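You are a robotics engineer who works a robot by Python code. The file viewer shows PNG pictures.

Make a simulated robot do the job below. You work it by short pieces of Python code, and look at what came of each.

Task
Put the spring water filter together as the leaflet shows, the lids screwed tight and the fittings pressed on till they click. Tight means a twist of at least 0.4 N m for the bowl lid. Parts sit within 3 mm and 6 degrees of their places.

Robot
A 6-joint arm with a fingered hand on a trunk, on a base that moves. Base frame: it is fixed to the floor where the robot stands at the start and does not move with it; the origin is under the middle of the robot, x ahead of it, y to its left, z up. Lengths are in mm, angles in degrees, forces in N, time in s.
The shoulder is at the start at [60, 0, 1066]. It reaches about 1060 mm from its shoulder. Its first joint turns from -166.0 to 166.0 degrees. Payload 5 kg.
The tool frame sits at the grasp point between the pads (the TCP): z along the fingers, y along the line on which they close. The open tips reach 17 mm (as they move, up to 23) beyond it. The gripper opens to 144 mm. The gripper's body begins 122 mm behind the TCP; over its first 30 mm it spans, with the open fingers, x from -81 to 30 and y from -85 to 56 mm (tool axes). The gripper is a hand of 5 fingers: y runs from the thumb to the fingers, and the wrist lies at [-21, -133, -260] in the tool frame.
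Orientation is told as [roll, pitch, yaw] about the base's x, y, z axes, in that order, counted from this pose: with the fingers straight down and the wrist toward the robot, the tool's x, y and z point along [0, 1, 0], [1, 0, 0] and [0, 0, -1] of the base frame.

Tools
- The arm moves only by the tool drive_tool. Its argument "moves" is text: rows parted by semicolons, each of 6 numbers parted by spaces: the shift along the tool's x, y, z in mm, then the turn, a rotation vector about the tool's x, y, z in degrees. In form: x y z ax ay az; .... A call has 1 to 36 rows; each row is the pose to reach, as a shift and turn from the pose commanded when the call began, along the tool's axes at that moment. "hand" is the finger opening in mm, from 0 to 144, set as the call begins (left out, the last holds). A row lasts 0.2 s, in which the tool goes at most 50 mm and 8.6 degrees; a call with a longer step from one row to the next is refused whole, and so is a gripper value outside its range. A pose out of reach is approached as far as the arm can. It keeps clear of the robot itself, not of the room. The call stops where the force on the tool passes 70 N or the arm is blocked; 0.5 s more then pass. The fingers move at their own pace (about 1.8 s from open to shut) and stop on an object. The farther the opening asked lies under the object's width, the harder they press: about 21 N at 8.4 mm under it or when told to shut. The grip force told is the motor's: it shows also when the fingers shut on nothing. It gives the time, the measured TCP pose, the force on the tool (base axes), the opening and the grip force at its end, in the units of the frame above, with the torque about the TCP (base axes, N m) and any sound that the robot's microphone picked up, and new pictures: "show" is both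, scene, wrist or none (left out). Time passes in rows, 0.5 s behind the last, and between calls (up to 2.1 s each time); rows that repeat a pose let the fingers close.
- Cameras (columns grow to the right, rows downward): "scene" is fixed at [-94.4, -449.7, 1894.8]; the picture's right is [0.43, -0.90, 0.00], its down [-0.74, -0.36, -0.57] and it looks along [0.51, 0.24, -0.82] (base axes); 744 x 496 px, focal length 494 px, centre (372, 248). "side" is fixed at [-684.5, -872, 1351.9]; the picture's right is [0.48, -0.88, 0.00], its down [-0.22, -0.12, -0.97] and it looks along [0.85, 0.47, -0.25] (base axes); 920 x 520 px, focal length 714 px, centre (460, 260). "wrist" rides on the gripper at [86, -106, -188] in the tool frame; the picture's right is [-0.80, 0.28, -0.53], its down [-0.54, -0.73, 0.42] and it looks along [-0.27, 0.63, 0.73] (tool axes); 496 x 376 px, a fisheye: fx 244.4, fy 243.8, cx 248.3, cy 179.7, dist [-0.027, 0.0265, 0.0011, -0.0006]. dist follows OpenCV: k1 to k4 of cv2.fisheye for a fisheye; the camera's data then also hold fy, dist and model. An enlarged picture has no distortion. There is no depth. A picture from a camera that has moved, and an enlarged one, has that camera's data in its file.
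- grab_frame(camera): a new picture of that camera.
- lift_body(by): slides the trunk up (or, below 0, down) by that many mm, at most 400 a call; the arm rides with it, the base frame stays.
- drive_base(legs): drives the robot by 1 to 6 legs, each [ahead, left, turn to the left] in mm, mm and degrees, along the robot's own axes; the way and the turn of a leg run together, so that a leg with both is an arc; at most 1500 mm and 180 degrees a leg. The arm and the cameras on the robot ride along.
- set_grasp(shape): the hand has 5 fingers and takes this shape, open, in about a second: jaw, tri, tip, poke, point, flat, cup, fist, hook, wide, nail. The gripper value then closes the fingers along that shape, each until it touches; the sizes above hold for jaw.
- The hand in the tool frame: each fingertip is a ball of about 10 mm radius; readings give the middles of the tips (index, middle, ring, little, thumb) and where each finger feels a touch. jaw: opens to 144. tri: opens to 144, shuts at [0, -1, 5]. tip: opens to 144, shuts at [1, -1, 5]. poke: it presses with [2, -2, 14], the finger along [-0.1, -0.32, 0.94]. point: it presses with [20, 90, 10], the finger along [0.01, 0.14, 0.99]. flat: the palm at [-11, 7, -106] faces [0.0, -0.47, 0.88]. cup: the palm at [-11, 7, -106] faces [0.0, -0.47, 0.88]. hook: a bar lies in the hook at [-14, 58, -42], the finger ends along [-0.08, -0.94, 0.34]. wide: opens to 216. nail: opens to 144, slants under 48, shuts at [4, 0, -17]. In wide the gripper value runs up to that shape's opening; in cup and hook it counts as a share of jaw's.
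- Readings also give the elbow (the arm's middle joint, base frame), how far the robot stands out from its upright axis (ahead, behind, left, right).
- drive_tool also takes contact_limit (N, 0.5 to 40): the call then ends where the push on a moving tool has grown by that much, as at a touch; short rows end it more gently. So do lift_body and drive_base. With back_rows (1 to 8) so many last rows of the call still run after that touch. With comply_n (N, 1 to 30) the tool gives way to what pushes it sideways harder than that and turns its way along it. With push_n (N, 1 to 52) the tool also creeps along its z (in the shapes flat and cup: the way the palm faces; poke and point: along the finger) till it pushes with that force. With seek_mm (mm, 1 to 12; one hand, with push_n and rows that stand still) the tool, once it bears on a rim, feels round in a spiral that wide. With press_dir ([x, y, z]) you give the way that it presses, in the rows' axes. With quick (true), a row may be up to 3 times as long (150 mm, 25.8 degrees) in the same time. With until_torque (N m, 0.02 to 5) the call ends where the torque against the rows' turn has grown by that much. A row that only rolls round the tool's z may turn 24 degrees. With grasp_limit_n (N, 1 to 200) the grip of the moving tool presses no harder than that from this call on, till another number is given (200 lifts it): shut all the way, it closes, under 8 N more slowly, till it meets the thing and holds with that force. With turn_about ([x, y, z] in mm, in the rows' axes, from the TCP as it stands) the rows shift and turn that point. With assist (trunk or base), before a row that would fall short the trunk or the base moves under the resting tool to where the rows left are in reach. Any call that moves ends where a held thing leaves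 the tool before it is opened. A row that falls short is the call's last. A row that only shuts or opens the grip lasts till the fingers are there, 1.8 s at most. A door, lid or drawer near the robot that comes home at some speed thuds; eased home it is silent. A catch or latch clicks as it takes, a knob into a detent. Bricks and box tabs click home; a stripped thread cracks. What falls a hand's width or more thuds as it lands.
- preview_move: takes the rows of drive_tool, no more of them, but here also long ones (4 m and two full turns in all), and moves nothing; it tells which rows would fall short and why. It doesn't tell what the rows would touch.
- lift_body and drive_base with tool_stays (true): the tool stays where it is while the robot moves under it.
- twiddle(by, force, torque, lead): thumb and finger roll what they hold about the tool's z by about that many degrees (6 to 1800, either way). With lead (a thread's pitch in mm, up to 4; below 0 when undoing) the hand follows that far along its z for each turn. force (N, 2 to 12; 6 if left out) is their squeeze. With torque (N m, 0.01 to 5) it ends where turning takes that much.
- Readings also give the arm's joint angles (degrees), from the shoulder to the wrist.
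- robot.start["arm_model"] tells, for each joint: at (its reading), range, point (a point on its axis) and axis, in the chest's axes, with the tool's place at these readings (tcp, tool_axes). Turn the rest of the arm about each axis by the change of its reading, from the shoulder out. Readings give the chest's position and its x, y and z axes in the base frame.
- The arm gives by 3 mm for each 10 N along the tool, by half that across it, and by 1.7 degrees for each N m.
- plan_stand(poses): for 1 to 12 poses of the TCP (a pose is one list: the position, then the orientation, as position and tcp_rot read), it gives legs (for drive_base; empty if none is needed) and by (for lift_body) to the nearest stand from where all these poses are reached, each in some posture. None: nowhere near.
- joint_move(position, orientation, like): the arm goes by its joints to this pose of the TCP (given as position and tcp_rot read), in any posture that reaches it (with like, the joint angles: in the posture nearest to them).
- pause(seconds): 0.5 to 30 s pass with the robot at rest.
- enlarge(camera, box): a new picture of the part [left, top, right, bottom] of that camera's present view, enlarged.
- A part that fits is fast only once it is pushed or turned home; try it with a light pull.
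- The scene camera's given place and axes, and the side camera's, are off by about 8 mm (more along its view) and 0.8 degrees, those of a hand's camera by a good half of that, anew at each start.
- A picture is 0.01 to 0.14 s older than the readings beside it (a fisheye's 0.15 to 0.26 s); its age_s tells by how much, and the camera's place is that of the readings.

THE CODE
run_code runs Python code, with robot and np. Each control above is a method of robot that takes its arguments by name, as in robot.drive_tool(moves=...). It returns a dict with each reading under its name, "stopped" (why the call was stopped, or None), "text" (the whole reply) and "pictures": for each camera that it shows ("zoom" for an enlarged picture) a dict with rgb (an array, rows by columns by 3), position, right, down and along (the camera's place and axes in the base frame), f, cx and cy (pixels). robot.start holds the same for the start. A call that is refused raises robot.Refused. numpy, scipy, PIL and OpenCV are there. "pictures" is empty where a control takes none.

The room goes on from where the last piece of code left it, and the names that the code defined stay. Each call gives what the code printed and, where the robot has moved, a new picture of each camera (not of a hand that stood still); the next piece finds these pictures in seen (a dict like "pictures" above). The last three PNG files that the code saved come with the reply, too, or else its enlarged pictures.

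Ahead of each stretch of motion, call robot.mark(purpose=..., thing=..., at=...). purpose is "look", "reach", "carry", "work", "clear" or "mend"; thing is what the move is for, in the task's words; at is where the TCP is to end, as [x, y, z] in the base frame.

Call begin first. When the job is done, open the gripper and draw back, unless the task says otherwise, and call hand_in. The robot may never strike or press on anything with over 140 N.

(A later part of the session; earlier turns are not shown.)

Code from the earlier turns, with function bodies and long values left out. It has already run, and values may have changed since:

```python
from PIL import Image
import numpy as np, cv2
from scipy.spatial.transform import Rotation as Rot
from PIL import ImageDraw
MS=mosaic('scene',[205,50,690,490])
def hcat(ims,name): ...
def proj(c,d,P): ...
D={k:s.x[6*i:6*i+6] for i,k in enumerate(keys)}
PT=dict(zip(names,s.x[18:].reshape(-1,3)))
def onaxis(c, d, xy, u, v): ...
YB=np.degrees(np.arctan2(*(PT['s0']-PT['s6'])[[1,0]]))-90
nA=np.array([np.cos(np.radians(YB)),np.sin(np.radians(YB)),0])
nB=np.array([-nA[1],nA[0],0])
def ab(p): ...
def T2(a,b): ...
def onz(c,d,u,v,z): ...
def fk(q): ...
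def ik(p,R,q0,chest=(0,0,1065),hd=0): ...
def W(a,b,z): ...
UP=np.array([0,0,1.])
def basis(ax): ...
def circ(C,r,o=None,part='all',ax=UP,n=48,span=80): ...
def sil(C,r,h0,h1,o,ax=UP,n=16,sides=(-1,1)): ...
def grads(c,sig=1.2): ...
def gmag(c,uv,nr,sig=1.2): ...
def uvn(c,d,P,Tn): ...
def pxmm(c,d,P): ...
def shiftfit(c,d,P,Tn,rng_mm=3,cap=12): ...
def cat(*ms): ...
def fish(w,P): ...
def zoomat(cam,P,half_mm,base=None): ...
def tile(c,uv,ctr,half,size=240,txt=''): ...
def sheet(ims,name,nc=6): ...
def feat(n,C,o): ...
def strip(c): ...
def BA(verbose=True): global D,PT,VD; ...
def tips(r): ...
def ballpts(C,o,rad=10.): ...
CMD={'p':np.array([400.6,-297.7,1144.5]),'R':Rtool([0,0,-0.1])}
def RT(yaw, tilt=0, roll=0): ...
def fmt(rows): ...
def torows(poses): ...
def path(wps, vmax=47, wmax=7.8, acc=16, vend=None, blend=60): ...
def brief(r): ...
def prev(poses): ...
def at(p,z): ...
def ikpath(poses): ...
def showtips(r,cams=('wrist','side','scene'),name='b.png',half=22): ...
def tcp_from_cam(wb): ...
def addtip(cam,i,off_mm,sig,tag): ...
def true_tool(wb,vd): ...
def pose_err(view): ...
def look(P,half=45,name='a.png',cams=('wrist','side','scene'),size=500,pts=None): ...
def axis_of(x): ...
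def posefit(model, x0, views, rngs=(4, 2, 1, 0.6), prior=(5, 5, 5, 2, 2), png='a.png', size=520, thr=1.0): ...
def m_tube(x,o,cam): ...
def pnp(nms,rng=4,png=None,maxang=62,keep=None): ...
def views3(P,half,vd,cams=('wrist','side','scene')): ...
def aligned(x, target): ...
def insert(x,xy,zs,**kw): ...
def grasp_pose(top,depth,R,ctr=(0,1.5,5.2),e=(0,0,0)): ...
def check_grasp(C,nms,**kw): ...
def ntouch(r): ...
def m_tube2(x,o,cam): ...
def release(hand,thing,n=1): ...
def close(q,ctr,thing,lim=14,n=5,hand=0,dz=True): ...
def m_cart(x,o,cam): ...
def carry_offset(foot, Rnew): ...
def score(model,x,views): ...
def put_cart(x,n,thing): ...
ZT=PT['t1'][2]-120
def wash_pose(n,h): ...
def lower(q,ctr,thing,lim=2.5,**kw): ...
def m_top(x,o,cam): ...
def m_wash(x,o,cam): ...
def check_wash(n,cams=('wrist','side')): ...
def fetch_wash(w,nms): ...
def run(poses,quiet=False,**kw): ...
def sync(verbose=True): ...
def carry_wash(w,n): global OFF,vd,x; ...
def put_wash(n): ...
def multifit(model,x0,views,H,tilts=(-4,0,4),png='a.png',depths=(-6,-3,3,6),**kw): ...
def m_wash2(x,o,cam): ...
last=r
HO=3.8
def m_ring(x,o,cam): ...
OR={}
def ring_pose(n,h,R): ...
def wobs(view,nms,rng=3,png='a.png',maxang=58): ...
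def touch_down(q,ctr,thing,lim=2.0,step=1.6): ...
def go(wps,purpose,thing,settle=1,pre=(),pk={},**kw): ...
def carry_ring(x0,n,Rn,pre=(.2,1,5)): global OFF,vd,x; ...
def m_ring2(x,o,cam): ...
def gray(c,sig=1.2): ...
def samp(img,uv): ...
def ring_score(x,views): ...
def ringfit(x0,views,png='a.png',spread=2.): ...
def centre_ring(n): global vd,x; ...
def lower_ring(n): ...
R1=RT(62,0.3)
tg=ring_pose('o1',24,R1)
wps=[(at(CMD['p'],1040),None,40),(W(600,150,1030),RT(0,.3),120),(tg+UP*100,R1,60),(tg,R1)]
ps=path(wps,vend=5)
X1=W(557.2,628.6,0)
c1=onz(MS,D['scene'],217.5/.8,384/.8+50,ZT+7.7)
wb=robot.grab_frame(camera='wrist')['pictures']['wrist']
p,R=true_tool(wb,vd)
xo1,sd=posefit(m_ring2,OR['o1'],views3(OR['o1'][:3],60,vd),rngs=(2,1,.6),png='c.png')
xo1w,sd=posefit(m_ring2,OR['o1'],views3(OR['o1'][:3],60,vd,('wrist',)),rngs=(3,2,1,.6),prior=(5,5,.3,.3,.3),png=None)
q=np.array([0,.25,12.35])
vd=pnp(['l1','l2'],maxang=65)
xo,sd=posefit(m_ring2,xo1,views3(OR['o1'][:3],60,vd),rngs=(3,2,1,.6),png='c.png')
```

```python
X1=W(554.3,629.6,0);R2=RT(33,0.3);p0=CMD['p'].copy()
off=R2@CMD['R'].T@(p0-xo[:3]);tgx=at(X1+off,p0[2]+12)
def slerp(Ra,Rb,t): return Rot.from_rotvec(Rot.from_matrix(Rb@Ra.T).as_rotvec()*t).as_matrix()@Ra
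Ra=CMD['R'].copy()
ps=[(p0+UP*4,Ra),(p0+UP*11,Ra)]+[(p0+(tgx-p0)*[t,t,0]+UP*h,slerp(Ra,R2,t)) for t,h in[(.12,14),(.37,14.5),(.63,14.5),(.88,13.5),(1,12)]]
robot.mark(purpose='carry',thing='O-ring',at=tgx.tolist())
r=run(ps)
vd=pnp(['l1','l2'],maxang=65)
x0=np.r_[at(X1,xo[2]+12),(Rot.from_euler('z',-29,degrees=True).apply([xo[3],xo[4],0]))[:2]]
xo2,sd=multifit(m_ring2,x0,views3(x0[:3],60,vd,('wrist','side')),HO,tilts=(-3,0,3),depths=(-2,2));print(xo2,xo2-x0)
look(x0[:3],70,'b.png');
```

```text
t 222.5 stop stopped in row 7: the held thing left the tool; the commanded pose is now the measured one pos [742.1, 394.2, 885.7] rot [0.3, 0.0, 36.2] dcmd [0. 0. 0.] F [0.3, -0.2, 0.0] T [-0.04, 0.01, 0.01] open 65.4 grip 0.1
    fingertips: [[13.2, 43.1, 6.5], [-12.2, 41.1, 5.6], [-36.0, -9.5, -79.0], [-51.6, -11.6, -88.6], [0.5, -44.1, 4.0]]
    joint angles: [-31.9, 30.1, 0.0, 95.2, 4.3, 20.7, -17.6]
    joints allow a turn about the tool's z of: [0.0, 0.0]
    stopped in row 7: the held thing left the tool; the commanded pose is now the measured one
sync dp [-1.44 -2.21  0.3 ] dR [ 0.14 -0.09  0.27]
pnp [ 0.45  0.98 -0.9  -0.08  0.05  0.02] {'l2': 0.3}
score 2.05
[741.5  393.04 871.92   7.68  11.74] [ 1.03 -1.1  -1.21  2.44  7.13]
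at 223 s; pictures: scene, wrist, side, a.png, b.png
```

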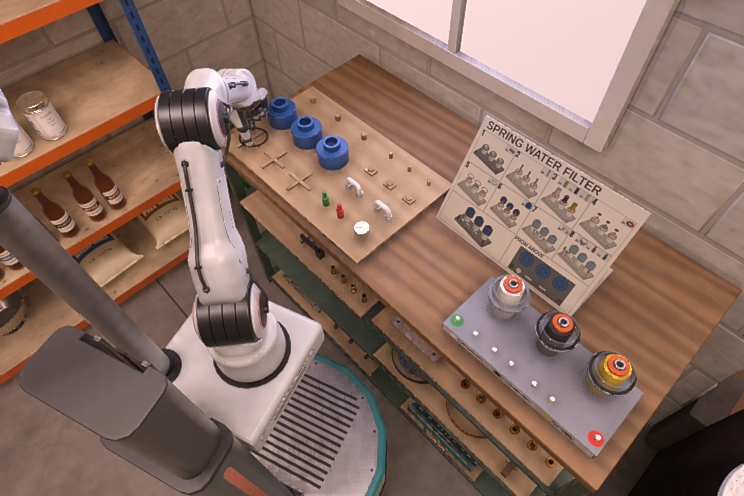

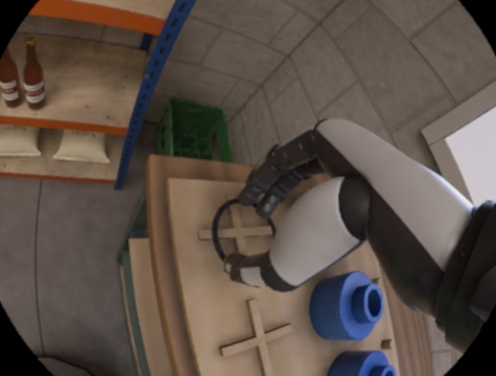

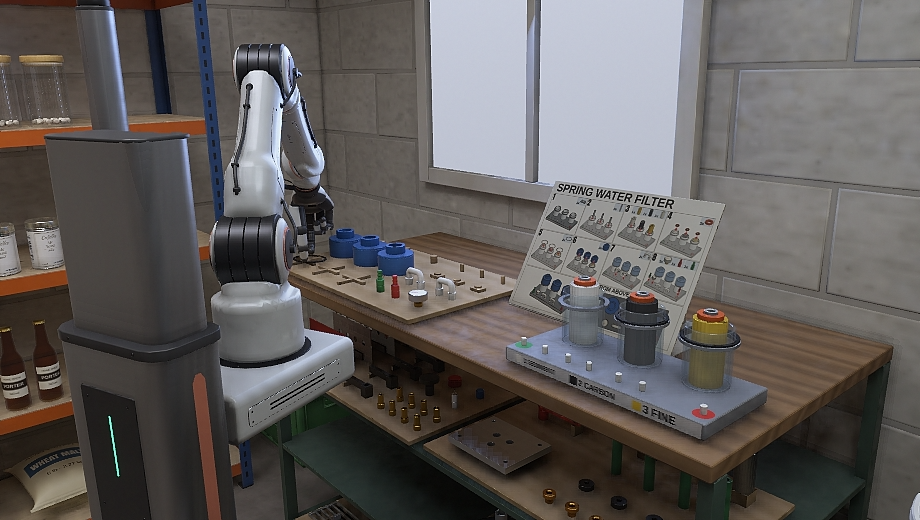

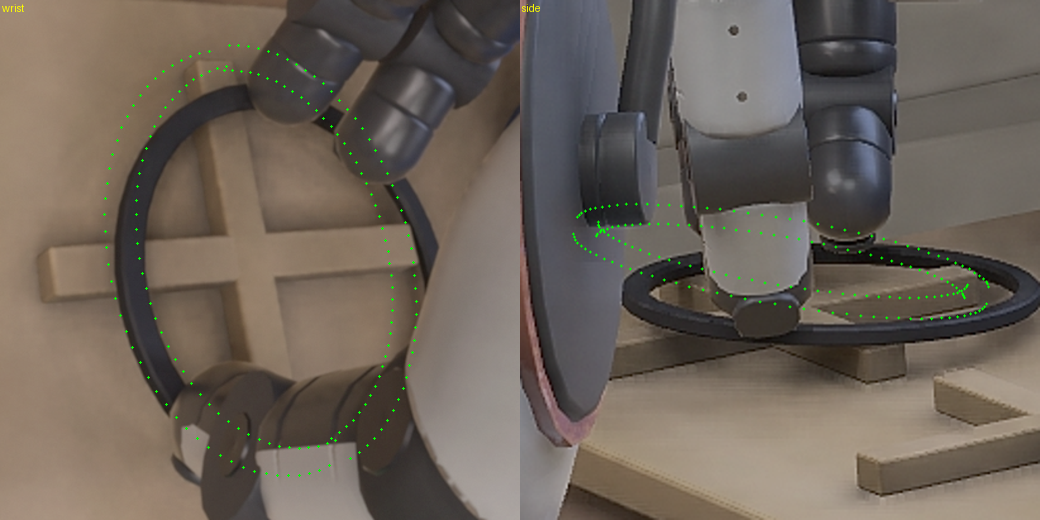

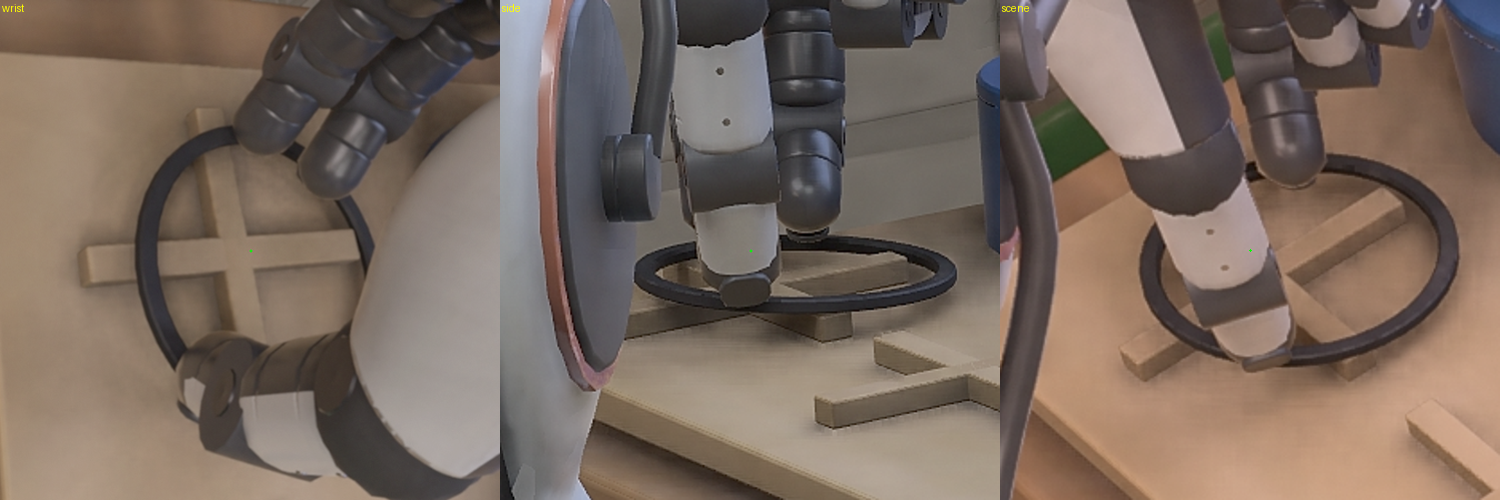

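```python
vs=views3(at(X1,ZT+8),65,vd,('side','scene','wrist'))
best=[]
for da in(8,12,16):
  for db in(-8,-4,0):
    for t in(0,3):
        x1=np.r_[W(554.3+da,629.6+db,ZT+7.6-t*.6),Rot.from_euler('z',YB,degrees=True).apply([0,t,0])[:2]]
        x1,sd=posefit(m_ring2,x1,vs,png=None,prior=(8,8,3,4,4));best.append((score(m_ring2,x1,vs),x1))
xo3,sd=posefit(m_ring2,max(best,key=lambda c:c[0])[1],vs,rngs=(1,.6));print(xo3,ab(xo3[:3]),xo3[2]-ZT,'tilt az',np.degrees(np.arctan2(*axis_of(xo3)[[1,0]])))
```

```text
[749.38 385.85 863.59   1.51   4.1 ] [565.56 624.98 863.59] 7.303759037063401 tilt az -20.18331463717729
at 223 s; pictures: a.png
```

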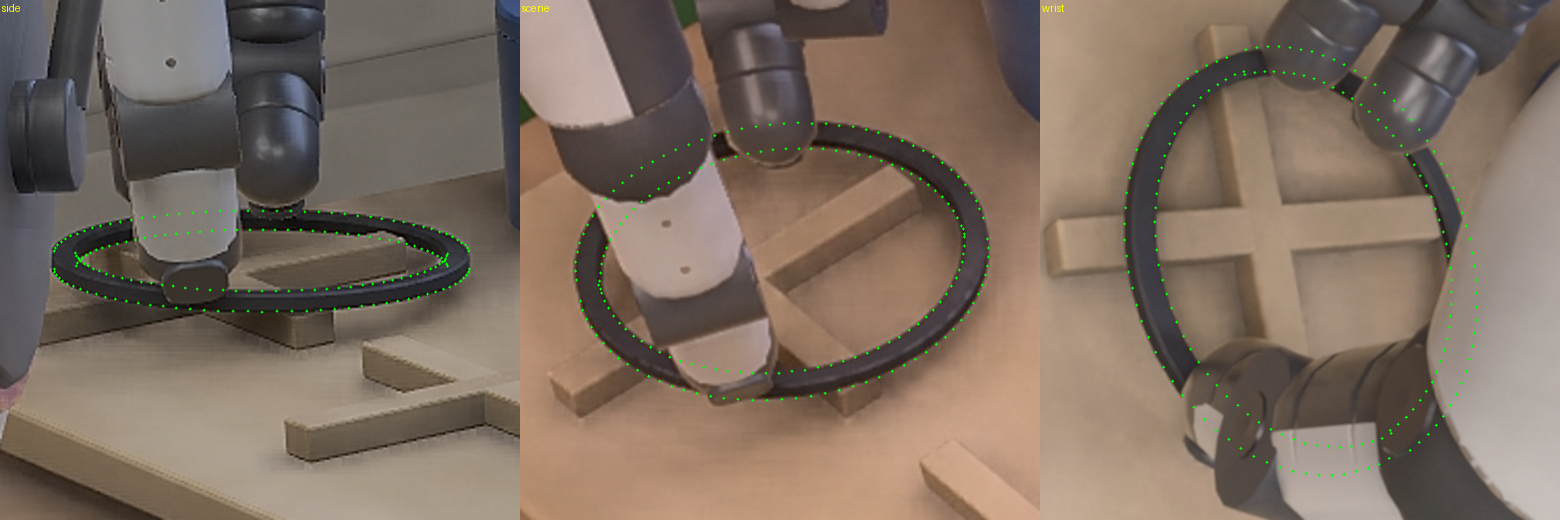

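```python
R3=RT(50,.3);p0=CMD['p'].copy();tg=at(xo3,ZT+31)+np.array([.5,0,0]);Ra=CMD['R'].copy()
ps=[(p0+UP*3,Ra),(p0+(tg-p0)*.3+UP*5,slerp(Ra,R3,.3)),(p0+(tg-p0)*.7+UP*4,slerp(Ra,R3,.7)),(tg+UP*2,R3),(tg,R3),(tg,R3)]
robot.mark(purpose='mend',thing='O-ring',at=tg.tolist())
r=run(ps,hand=99)
vd=pnp(['l1','l2'],maxang=65)
vs=views3(at(X1,ZT+8),65,vd,('side','scene','wrist'))
xo4,sd=multifit(m_ring2,xo3,vs,HO,tilts=(0,2,4),depths=(-1,1));print(xo4,ab(xo4[:3]),xo4[2]-ZT,'tilt az',np.degrees(np.arctan2(*axis_of(xo4)[[1,0]])))
wb=robot.grab_frame(camera='wrist')['pictures']['wrist'];p,R=true_tool(wb,vd);q=R.T@(at(xo4,ZT+11)-p);print('true-cmd',p-CMD['p'],'q',q)
```

```text
t 224.5 stop None pos [752.2, 389.1, 887.7] rot [0.0, -0.3, 49.9] dcmd [2.32 3.25 0.42] F [-0.1, 0.5, -1.0] T [-0.04, -0.02, 0.0] open 100.2 grip 0.0
    fingertips: [[12.5, 60.6, 5.8], [-12.2, 60.2, 6.0], [-36.0, -9.5, -79.0], [-51.6, -11.6, -88.6], [-0.1, -61.0, 4.0]]
    joint angles: [-28.1, 32.3, 0.0, 91.6, 26.1, 28.2, -55.6]
    joints allow a turn about the tool's z of: [0.0, -80.0]
pnp [ 0.1   0.81 -0.71 -0.06  0.02  0.02] {'l2': 0.2}
score 3.75
[753.41 388.84 862.38   3.2    8.13] [568.27 629.2  862.38] 6.101601574373262 tilt az -21.46337218236581
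true-cmd [1.38 1.63 0.65] q [-0.77  2.27 20.67]
at 224 s; pictures: scene, wrist, side, a.png
```

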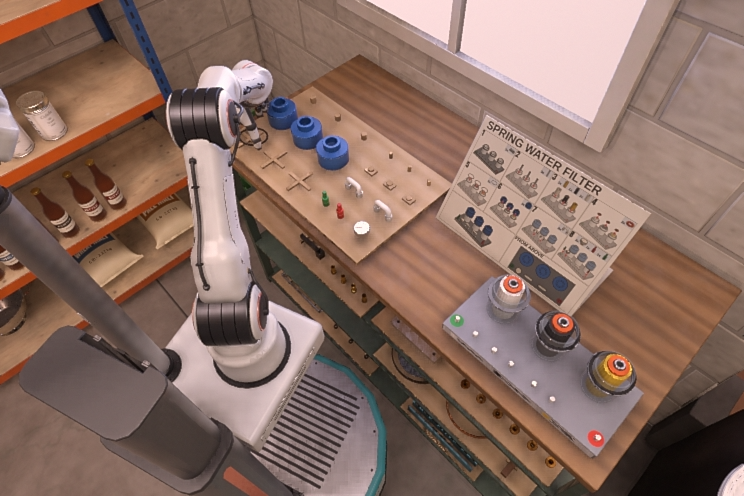

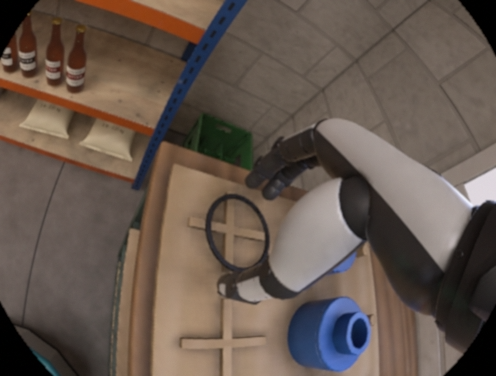

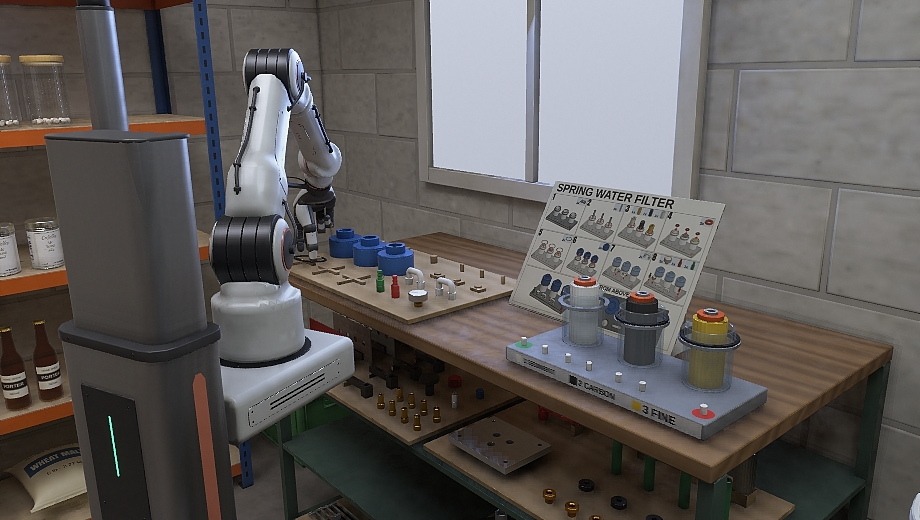

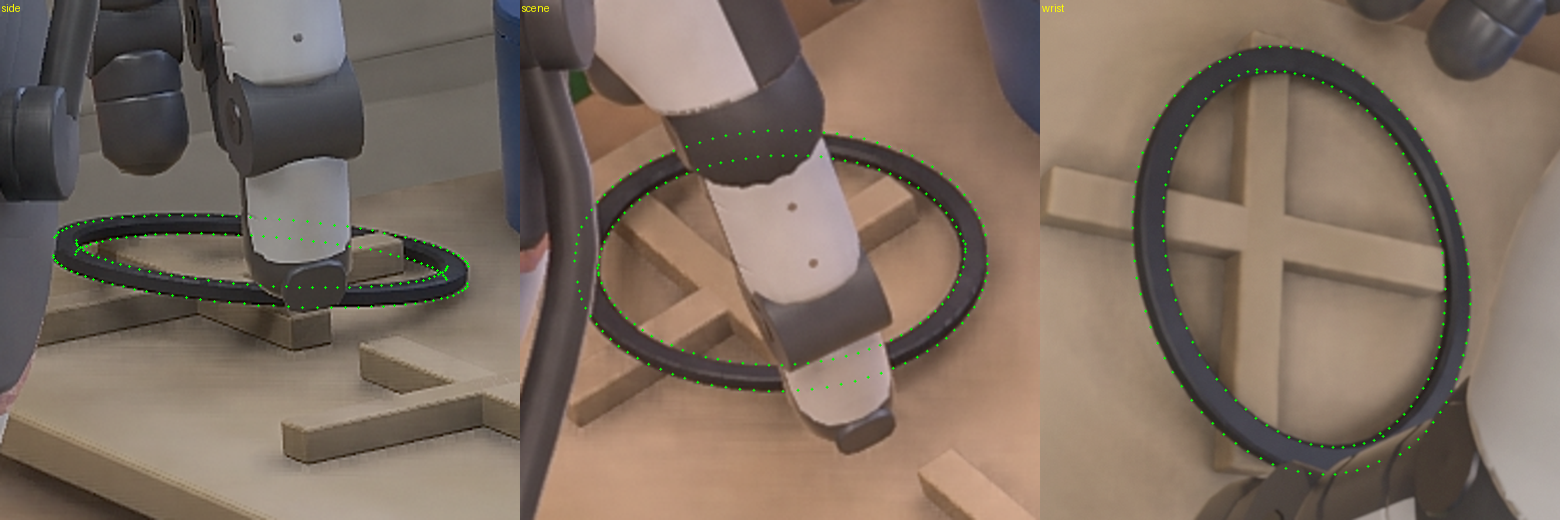

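```python
R3=RT(64,.3);p0=CMD['p'].copy();Ra=CMD['R'].copy()
e=p-CMD['p']
tg=at(xo4,ZT+17)-R3@np.array([.2,.3,0])-e*[.6,.6,1];h=p0[2]-tg[2]
ps=[(at(p0+(tg-p0)*t,p0[2]-dz),slerp(Ra,R3,t)) for t,dz in[(.4,2),(.85,5),(1,8),(1,10.5),(1,12.2),(1,13.6),(1,h)]]
robot.mark(purpose='mend',thing='O-ring',at=tg.tolist())
r=run(ps,contact_limit=2.0)
vd=pnp(['l1','l2'],maxang=65)
wb=robot.grab_frame(camera='wrist')['pictures']['wrist'];p,R=true_tool(wb,vd);q=R.T@(at(xo4,ZT+11)-p);print('true-cmd',p-CMD['p'],'q',q)
look(xo4[:3],70,'b.png');
```

```text
t 226.6 stop stopped in row 7: the force on the tool changed by as much as was asked; the commanded pose now lies on the row's line, as far along as the tool got pos [754.9, 389.2, 873.7] rot [-0.2, -0.3, 64.1] dcmd [0. 0. 0.] F [-0.8, -0.8, 1.1] T [0.05, -0.06, 0.06] open 100.2 grip 0.0
    fingertips: [[12.5, 60.6, 5.8], [-12.2, 60.2, 6.0], [-36.0, -9.5, -79.0], [-51.6, -11.6, -88.6], [-0.1, -61.0, 4.0]]
    touch: [-, [-17.0, 60.3, 18.2], -, -, -]
    joint angles: [-25.6, 36.8, 0.0, 86.4, 32.9, 38.8, -80.1]
    joints allow a turn about the tool's z of: [20.0, -70.0]
    stopped in row 7: the force on the tool changed by as much as was asked; the commanded pose now lies on the row's line, as far along as the tool got
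sync dp [-0.34 -0.14 -0.5 ] dR [ 0.1   0.19 -0.11]
pnp [-0.98 -0.11 -1.18 -0.03 -0.04 -0.01] {'l1': 1.0, 'l2': 0.7}
true-cmd [-1.51 -0.7   0.46] q [-0.09  0.55  6.39]
at 227 s; pictures: scene, wrist, side, b.png
```

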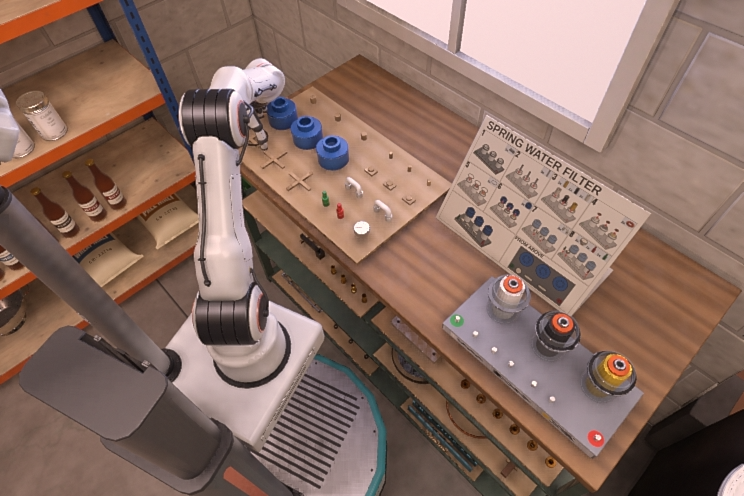

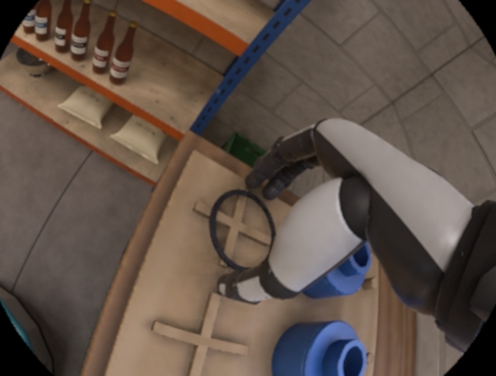

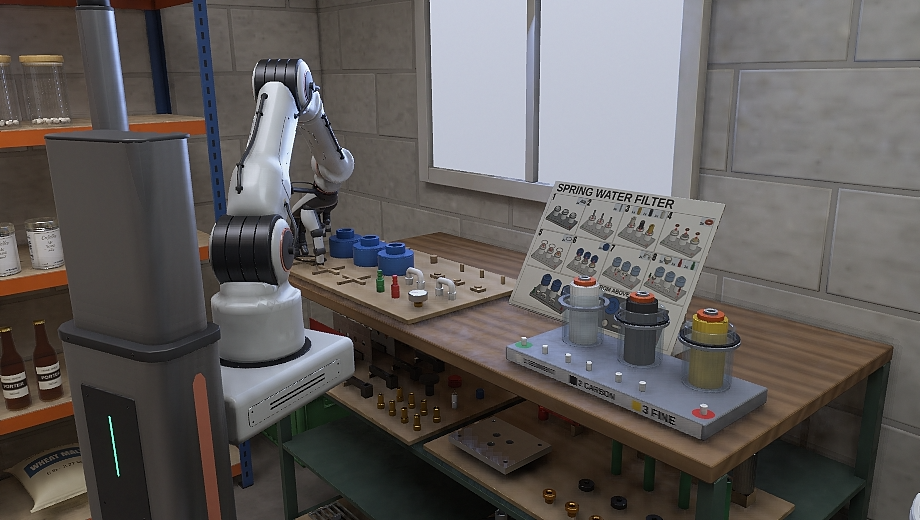

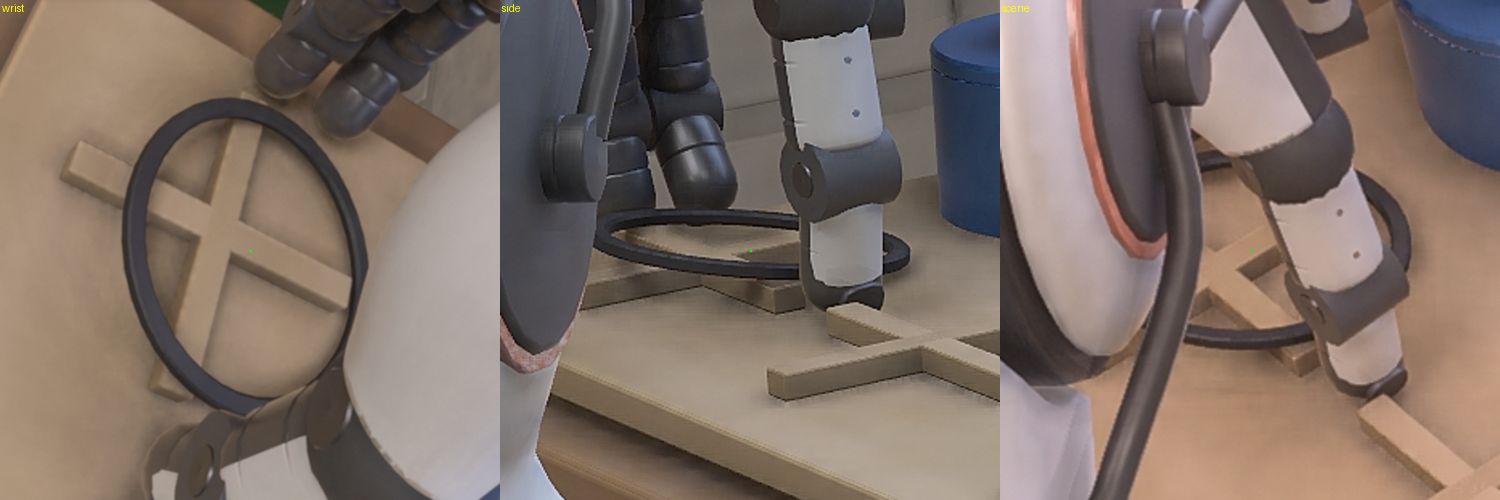

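```python
R3b=RT(64,1.0);pg=CMD['p']-UP*.5
r=run([(pg,R3b)]*5,hand=0,grasp_limit_n=2.5)
assert ntouch(r)>=2
sh=at(X1-xo4[:3],0);print(sh)
robot.mark(purpose='mend',thing='O-ring',at=(pg+sh+UP*4).tolist())
r=run([(pg+UP*9+sh*.15,R3b),(pg+UP*9.5+sh,R3b),(pg+UP*4+sh,R3b)])
vd=pnp(['l1','l2'],maxang=65)
vs=views3(at(X1,ZT+8),65,vd,('side','scene','wrist'))
xo5,sd=multifit(m_ring2,np.r_[at(X1,ZT+8.5),0,0],vs,HO,tilts=(0,3),depths=(-2,2));print(xo5,ab(xo5[:3]),xo5[2]-ZT)
```

```text
t 228.0 stop None pos [755.4, 388.9, 874.0] rot [0.0, -0.8, 64.0] dcmd [ 0.84 -0.16  1.3 ] F [-0.5, -0.2, 2.4] T [-0.03, 0.03, 0.01] open 84.5 grip 2.0
    mean force: [0.0, 0.01, 1.78]
    fingertips: [[13.3, 55.6, 7.0], [-12.0, 49.7, 4.8], [-35.9, -9.6, -83.3], [-51.2, -10.6, -91.7], [0.0, -53.4, 3.5]]
    touch: [[11.5, 47.1, 10.6], [-11.2, 42.2, 9.7], -, -, [1.3, -51.1, 9.8]]
    joint angles: [-25.4, 36.7, 0.0, 86.7, 34.2, 38.6, -81.3]
    joints allow a turn about the tool's z of: [20.0, -70.0]
[-12.94   5.3    0.  ]
t 229.0 stop stopped in row 3: the held thing left the tool; the commanded pose is now the measured one pos [746.1, 392.2, 882.5] rot [0.0, -0.9, 64.0] dcmd [0. 0. 0.] F [-0.2, 1.0, 0.1] T [-0.03, 0.0, 0.03] open 76.1 grip 2.7
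    fingertips: [[12.6, 51.7, 6.3], [-13.2, 46.3, 4.9], [-34.7, -9.5, -85.0], [-50.5, -10.0, -93.2], [0.0, -49.3, 3.8]]
    touch: [-, [-6.3, 42.9, 16.1], -, -, [-0.3, -43.3, 13.9]]
    joint angles: [-26.0, 35.1, 0.0, 88.0, 33.9, 38.5, -80.3]
    joints allow a turn about the tool's z of: [20.0, -70.0]
    stopped in row 3: the held thing left the tool; the commanded pose is now the measured one
sync dp [ 0.61  0.36 -0.46] dR [ 0.07 -0.13  0.06]
pnp [ 0.1   0.57  0.09 -0.03  0.01  0.02] {'l1': 0.3, 'l2': 0.1}
score 1.97
[743.33 397.32 864.01  -0.17  -0.29] [555.86 633.58 864.01] 7.727829149286208
at 229 s; pictures: scene, wrist, side, a.png
```

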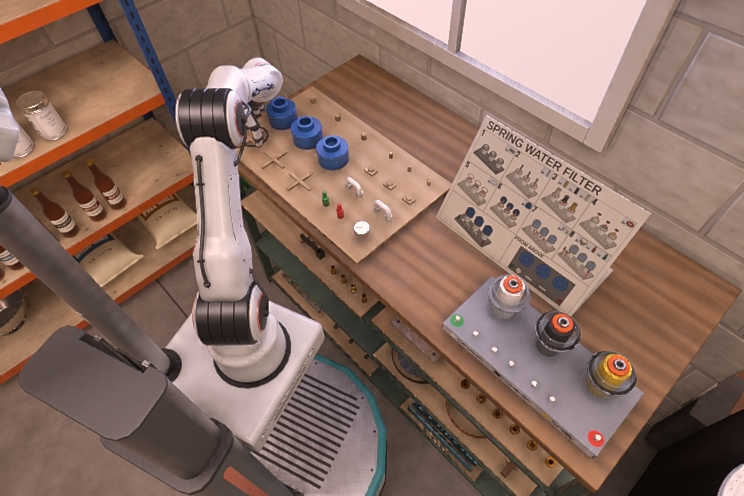

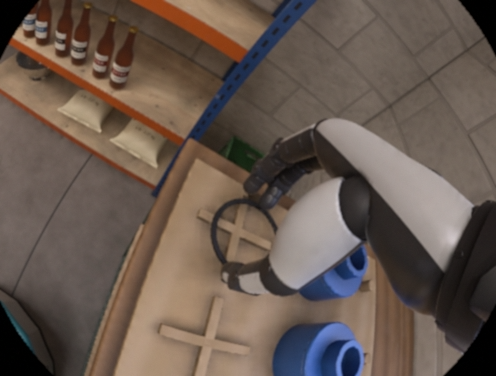

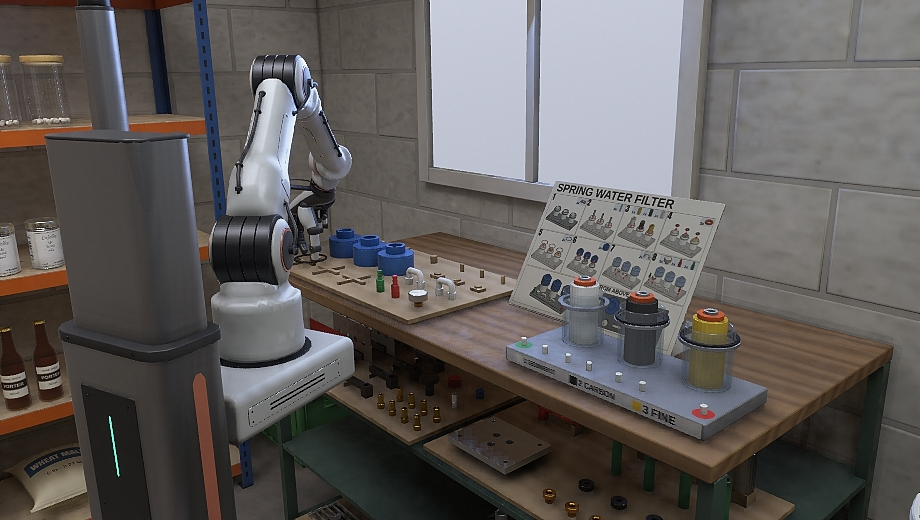

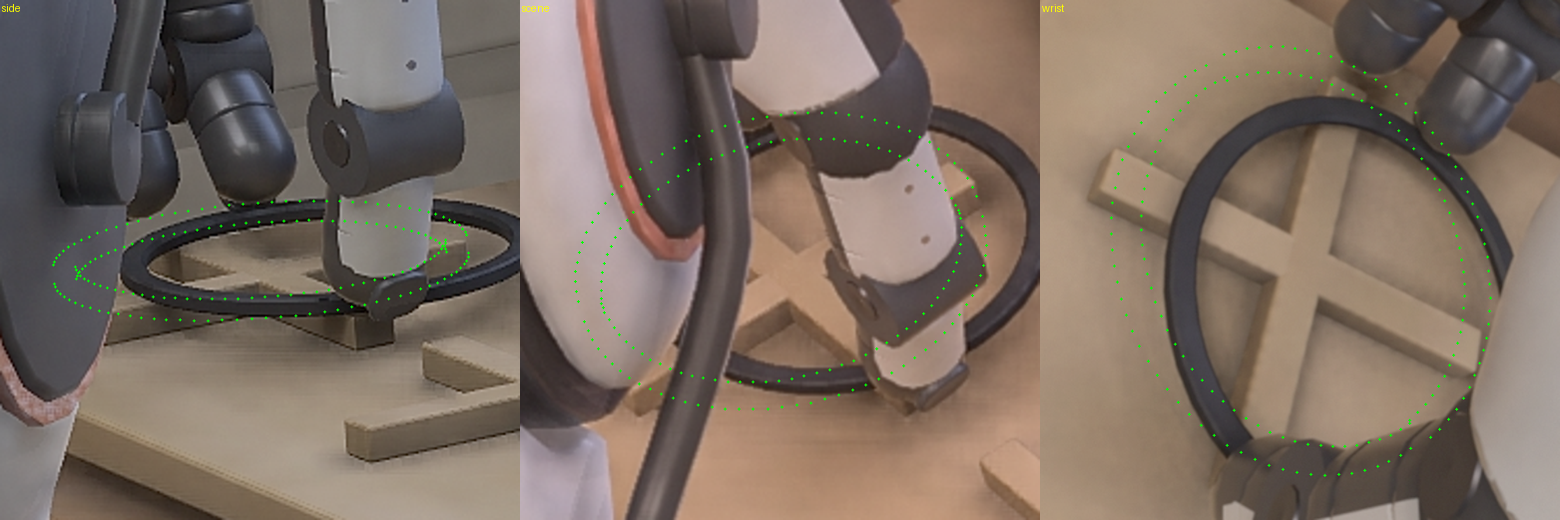

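```python
best=[]
for da in(8,11,14):
  for db in(-8,-5,-2,1):
        x1=np.r_[W(554.3+da,629.6+db,ZT+7.8),0,0]
        x1,sd=posefit(m_ring2,x1,vs,png=None,prior=(8,8,3,4,4));best.append((score(m_ring2,x1,vs),x1))
xo5,sd=posefit(m_ring2,max(best,key=lambda c:c[0])[1],vs,rngs=(1,.6));print(xo5,ab(xo5[:3]),xo5[2]-ZT)
wb=robot.grab_frame(camera='wrist')['pictures']['wrist'];p,R=true_tool(wb,vd);print('true-cmd',p-CMD['p'],'q',R.T@(xo5[:3]-p),ab(p))
# the cross, seen from above
def topview(c,d,C,half,s=8):
    A,B=np.meshgrid(np.arange(half,-half,-1/s),np.arange(half,-half,-1/s),indexing='ij')
    P=C+A[...,None]*nA+B[...,None]*nB;uv=proj(c,d,P.reshape(-1,3)).reshape(*A.shape,2).astype(np.float32)-.5
    im=Image.fromarray((255*(cv2.remap(c['rgb'],uv[...,0],uv[...,1],cv2.INTER_CUBIC)/255.)**.7).astype(np.uint8));dr=ImageDraw.Draw(im);c0=ab(C)
    for v in range(int((c0[0]-half)//10+1)*10,int(c0[0]+half),10): y=(half-(v-c0[0]))*s;dr.line([(0,y),(8,y)],fill=(255,255,0));dr.text((10,y-5),str(v),fill=(255,255,0))
    for v in range(int((c0[1]-half)//10+1)*10,int(c0[1]+half),10): y=(half-(v-c0[1]))*s;dr.line([(y,0),(y,8)],fill=(255,255,0));dr.text((y-8,10),str(v),fill=(255,255,0))
    return im
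hcat([topview(*vs[2],at(X1,ZT+7.7),60,6),topview(MS,D['scene'],at(X1,ZT+7.7),60,6)],'b.png')
```

```text
[753.45 387.03 863.57   0.13  -0.16] [568.95 627.51 863.57] 7.2892074478104405
true-cmd [-1.14 -0.82  1.14] q [-9.09 -1.09 19.61] [559.92 629.15 883.17]
at 229 s; pictures: a.png, b.png
```

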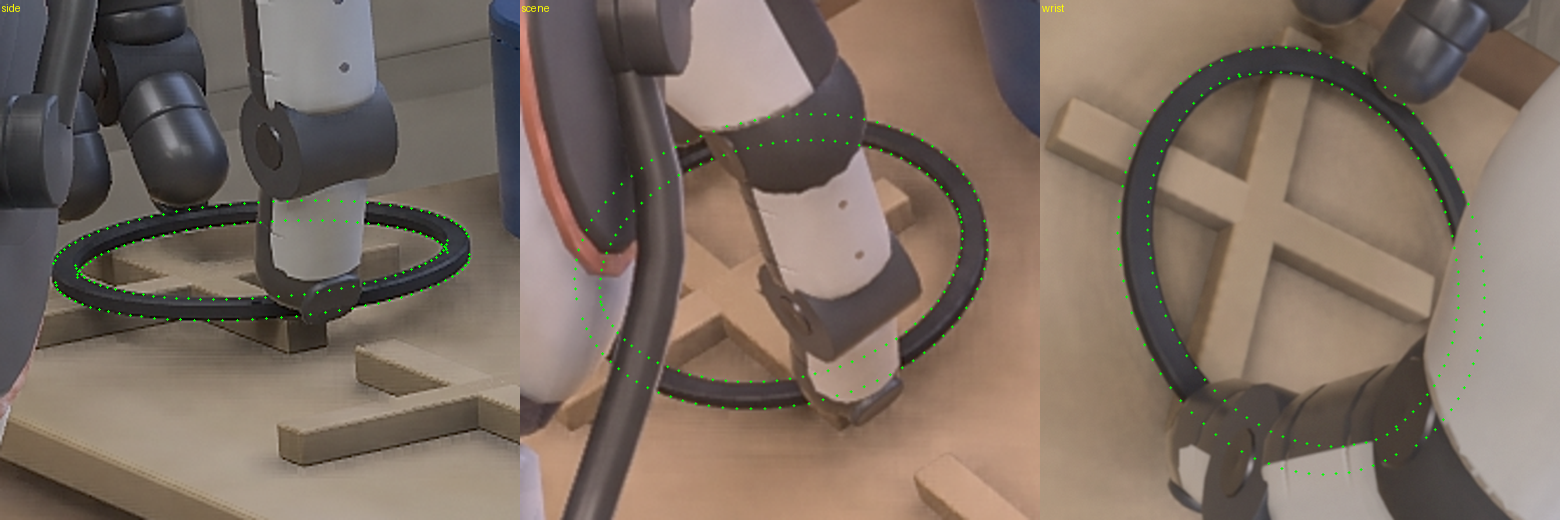

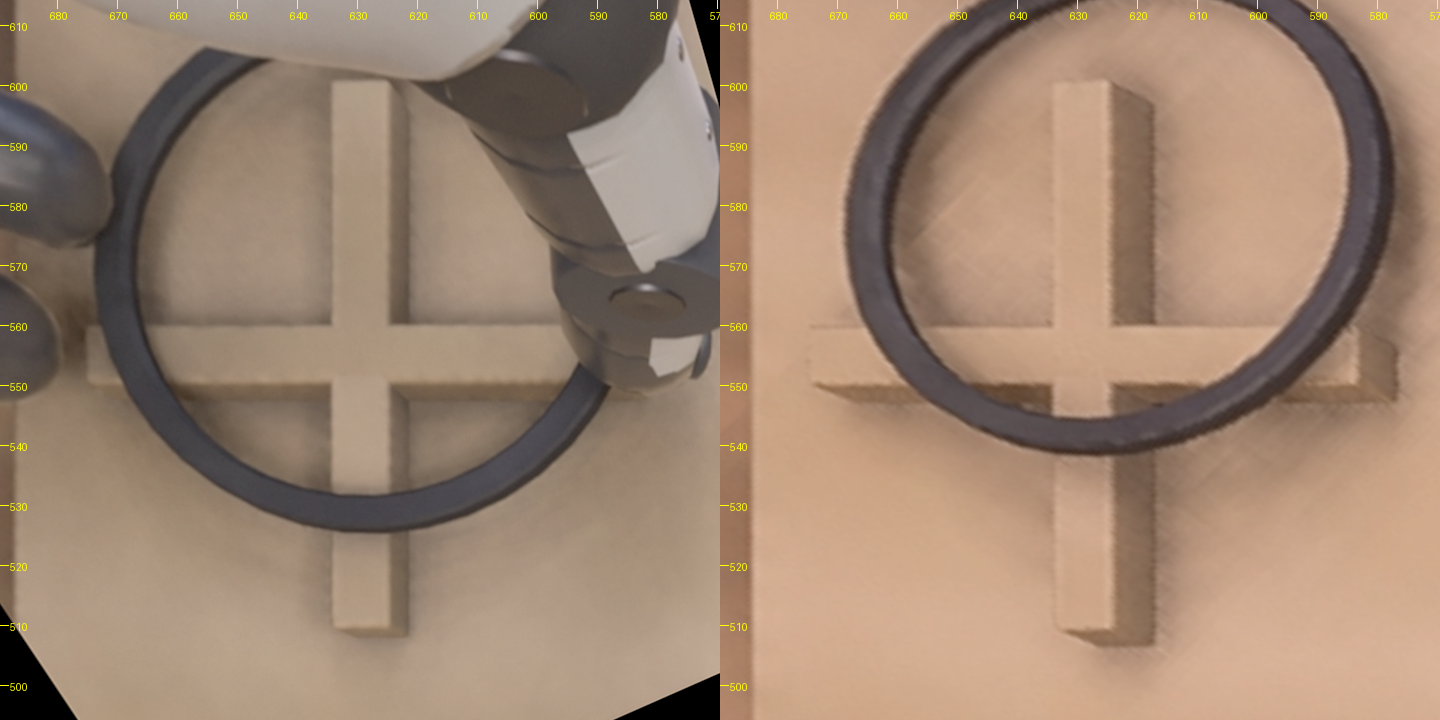

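```python
X1=W(555.2,629.3,0);sh=at(X1-xo5[:3],0)-nA*1.0;p0=CMD['p'].copy()
robot.mark(purpose='mend',thing='O-ring',at=(p0+sh).tolist())
r=run([(p0+sh*t-UP*.4,CMD['R']) for t in(.25,.6,.9,1)])
def refit_ring(das=(0,4,8,12),dbs=(-4,0,4)):
    global vd,vs,p,R
    vd=pnp(['l1','l2'],maxang=65);vs=views3(at(X1,ZT+8),65,vd,('side','scene','wrist'));best=[]
    for da in das:
      for db in dbs:
        for t in(0,6):
            x1=np.r_[X1+nA*da+nB*db+UP*(ZT+7.6-t*.2),Rot.from_euler('z',YB,degrees=True).apply([0,t,0])[:2]]
            x1,sd=posefit(m_ring2,x1,vs,png=None,prior=(8,8,3,4,4),rngs=(4,2,1));best.append((score(m_ring2,x1,vs),x1))
    xo,sd=posefit(m_ring2,max(best,key=lambda c:c[0])[1],vs,rngs=(1,.6));print(xo,ab(xo[:3]),xo[2]-ZT)
    wb=robot.grab_frame(camera='wrist')['pictures']['wrist'];p,R=true_tool(wb,vd);print('true-cmd',p-CMD['p'],'q',R.T@(xo[:3]-p),ab(p));return xo
xo6=refit_ring()
```

```text
t 230.3 stop None pos [734.4, 397.6, 881.7] rot [-0.2, -1.1, 64.0] dcmd [ 0.86 -1.83  0.06] F [0.9, -0.5, 3.0] T [-0.01, -0.06, -0.01] open 72.7 grip 2.3
    fingertips: [[12.7, 48.3, 6.2], [-13.0, 44.0, 5.7], [-34.7, -9.5, -85.0], [-50.5, -10.0, -93.2], [-0.2, -46.9, 3.6]]
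    touch: [-, [-12.0, 41.5, 14.8], -, -, [-3.1, -42.8, 12.2]]
    joint angles: [-27.1, 33.8, 0.0, 90.1, 35.0, 36.8, -80.0]
    joints allow a turn about the tool's z of: [10.0, -80.0]
pnp [-0.14  0.2  -1.34 -0.06 -0.   -0.03] {'l1': 0.6, 'l2': 0.6}
[747.82 388.66 863.7   -0.07  -0.03] [563.1  627.05 863.7 ] 7.413649991510738
true-cmd [-0.19 -1.29  0.79] q [-17.08  -2.52  18.76] [546.22 630.83 882.43]
at 230 s; pictures: scene, wrist, side, a.png
```

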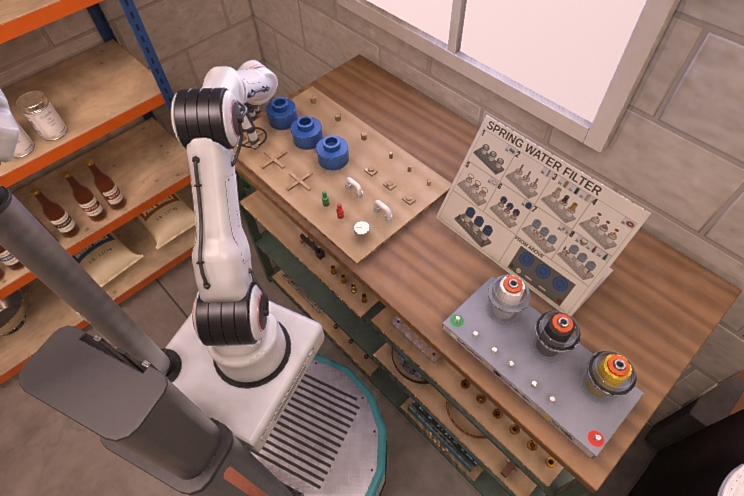

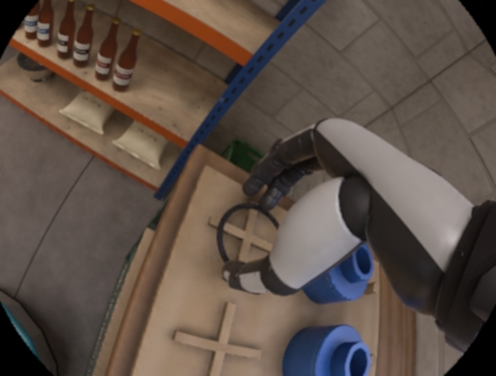

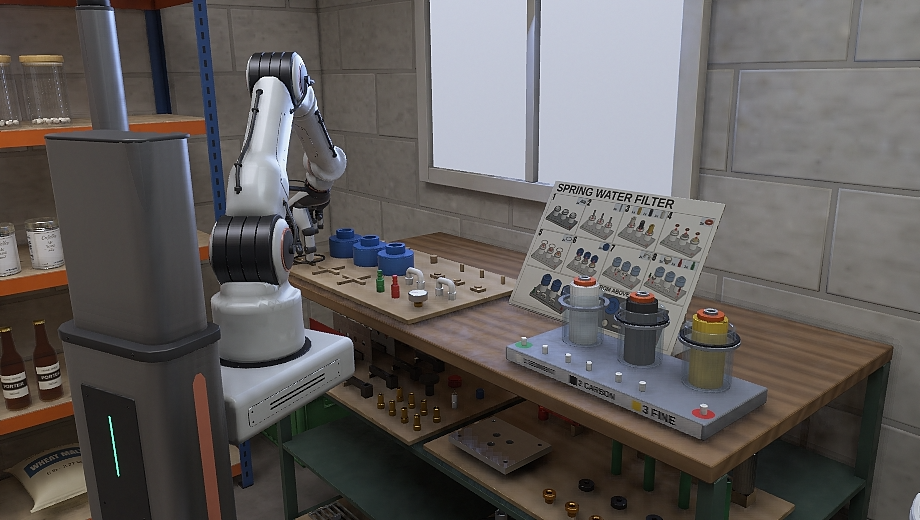

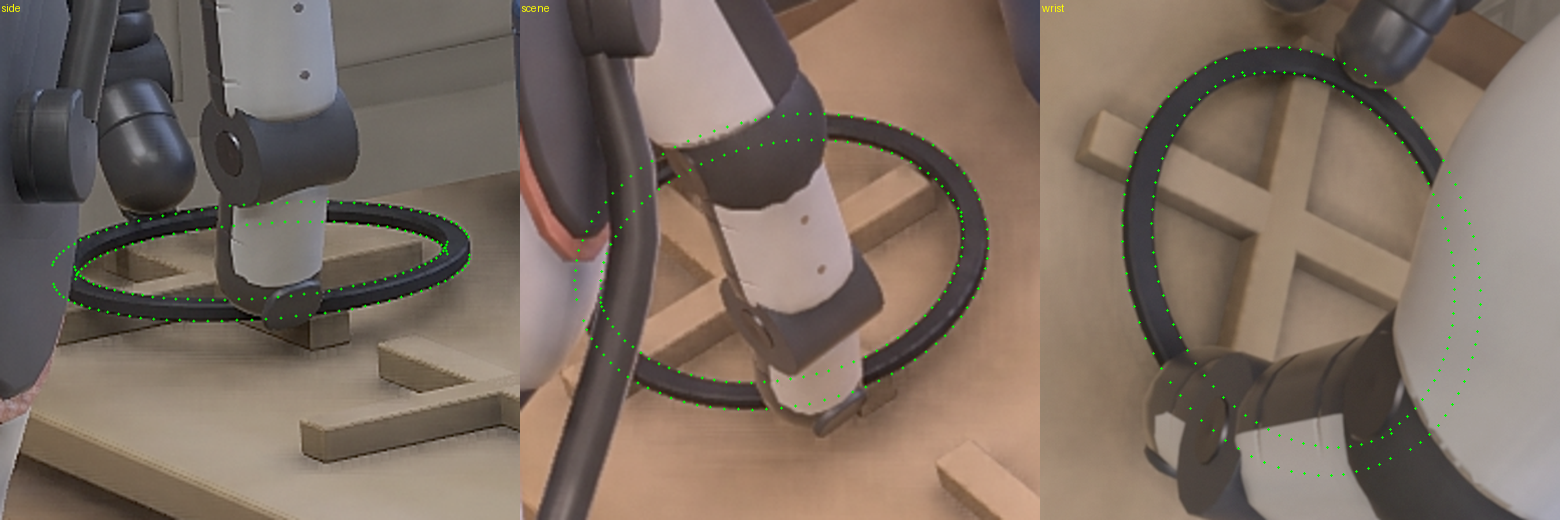

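```python
sh=-nA*10+nB*0.5;p0=CMD['p'].copy()
robot.mark(purpose='mend',thing='O-ring',at=(p0+sh).tolist())
r=run([(p0+sh*t-UP*.7,CMD['R']) for t in(.2,.5,.8,1)])
xo7=refit_ring((0,4,8))
```

```text
t 231.6 stop None pos [724.6, 402.7, 882.2] rot [-0.3, -1.0, 64.1] dcmd [ 0.25 -0.72  1.26] F [1.0, 1.2, 1.3] T [-0.02, -0.02, 0.06] open 67.7 grip 2.7
    fingertips: [[12.7, 45.8, 6.0], [-12.8, 41.5, 6.1], [-34.7, -9.5, -85.0], [-50.5, -10.0, -93.2], [-0.6, -45.1, 4.4]]
    touch: [-, [-16.1, 39.6, 15.6], -, -, [-1.8, -40.6, 13.2]]
    joint angles: [-27.9, 32.9, 0.0, 91.7, 35.5, 35.9, -79.6]
    joints allow a turn about the tool's z of: [10.0, -80.0]
pnp [-0.78  0.47 -0.7  -0.04 -0.01  0.04] {'l1': 0.3, 'l2': 0.5}
[744.42 387.49 863.69   0.09  -0.12] [560.34 624.77 863.69] 7.4058405451695535
true-cmd [-1.76 -1.68  1.59] q [-25.79  -3.6   18.87] [534.9  630.42 882.53]
at 232 s; pictures: scene, wrist, side, a.png
```

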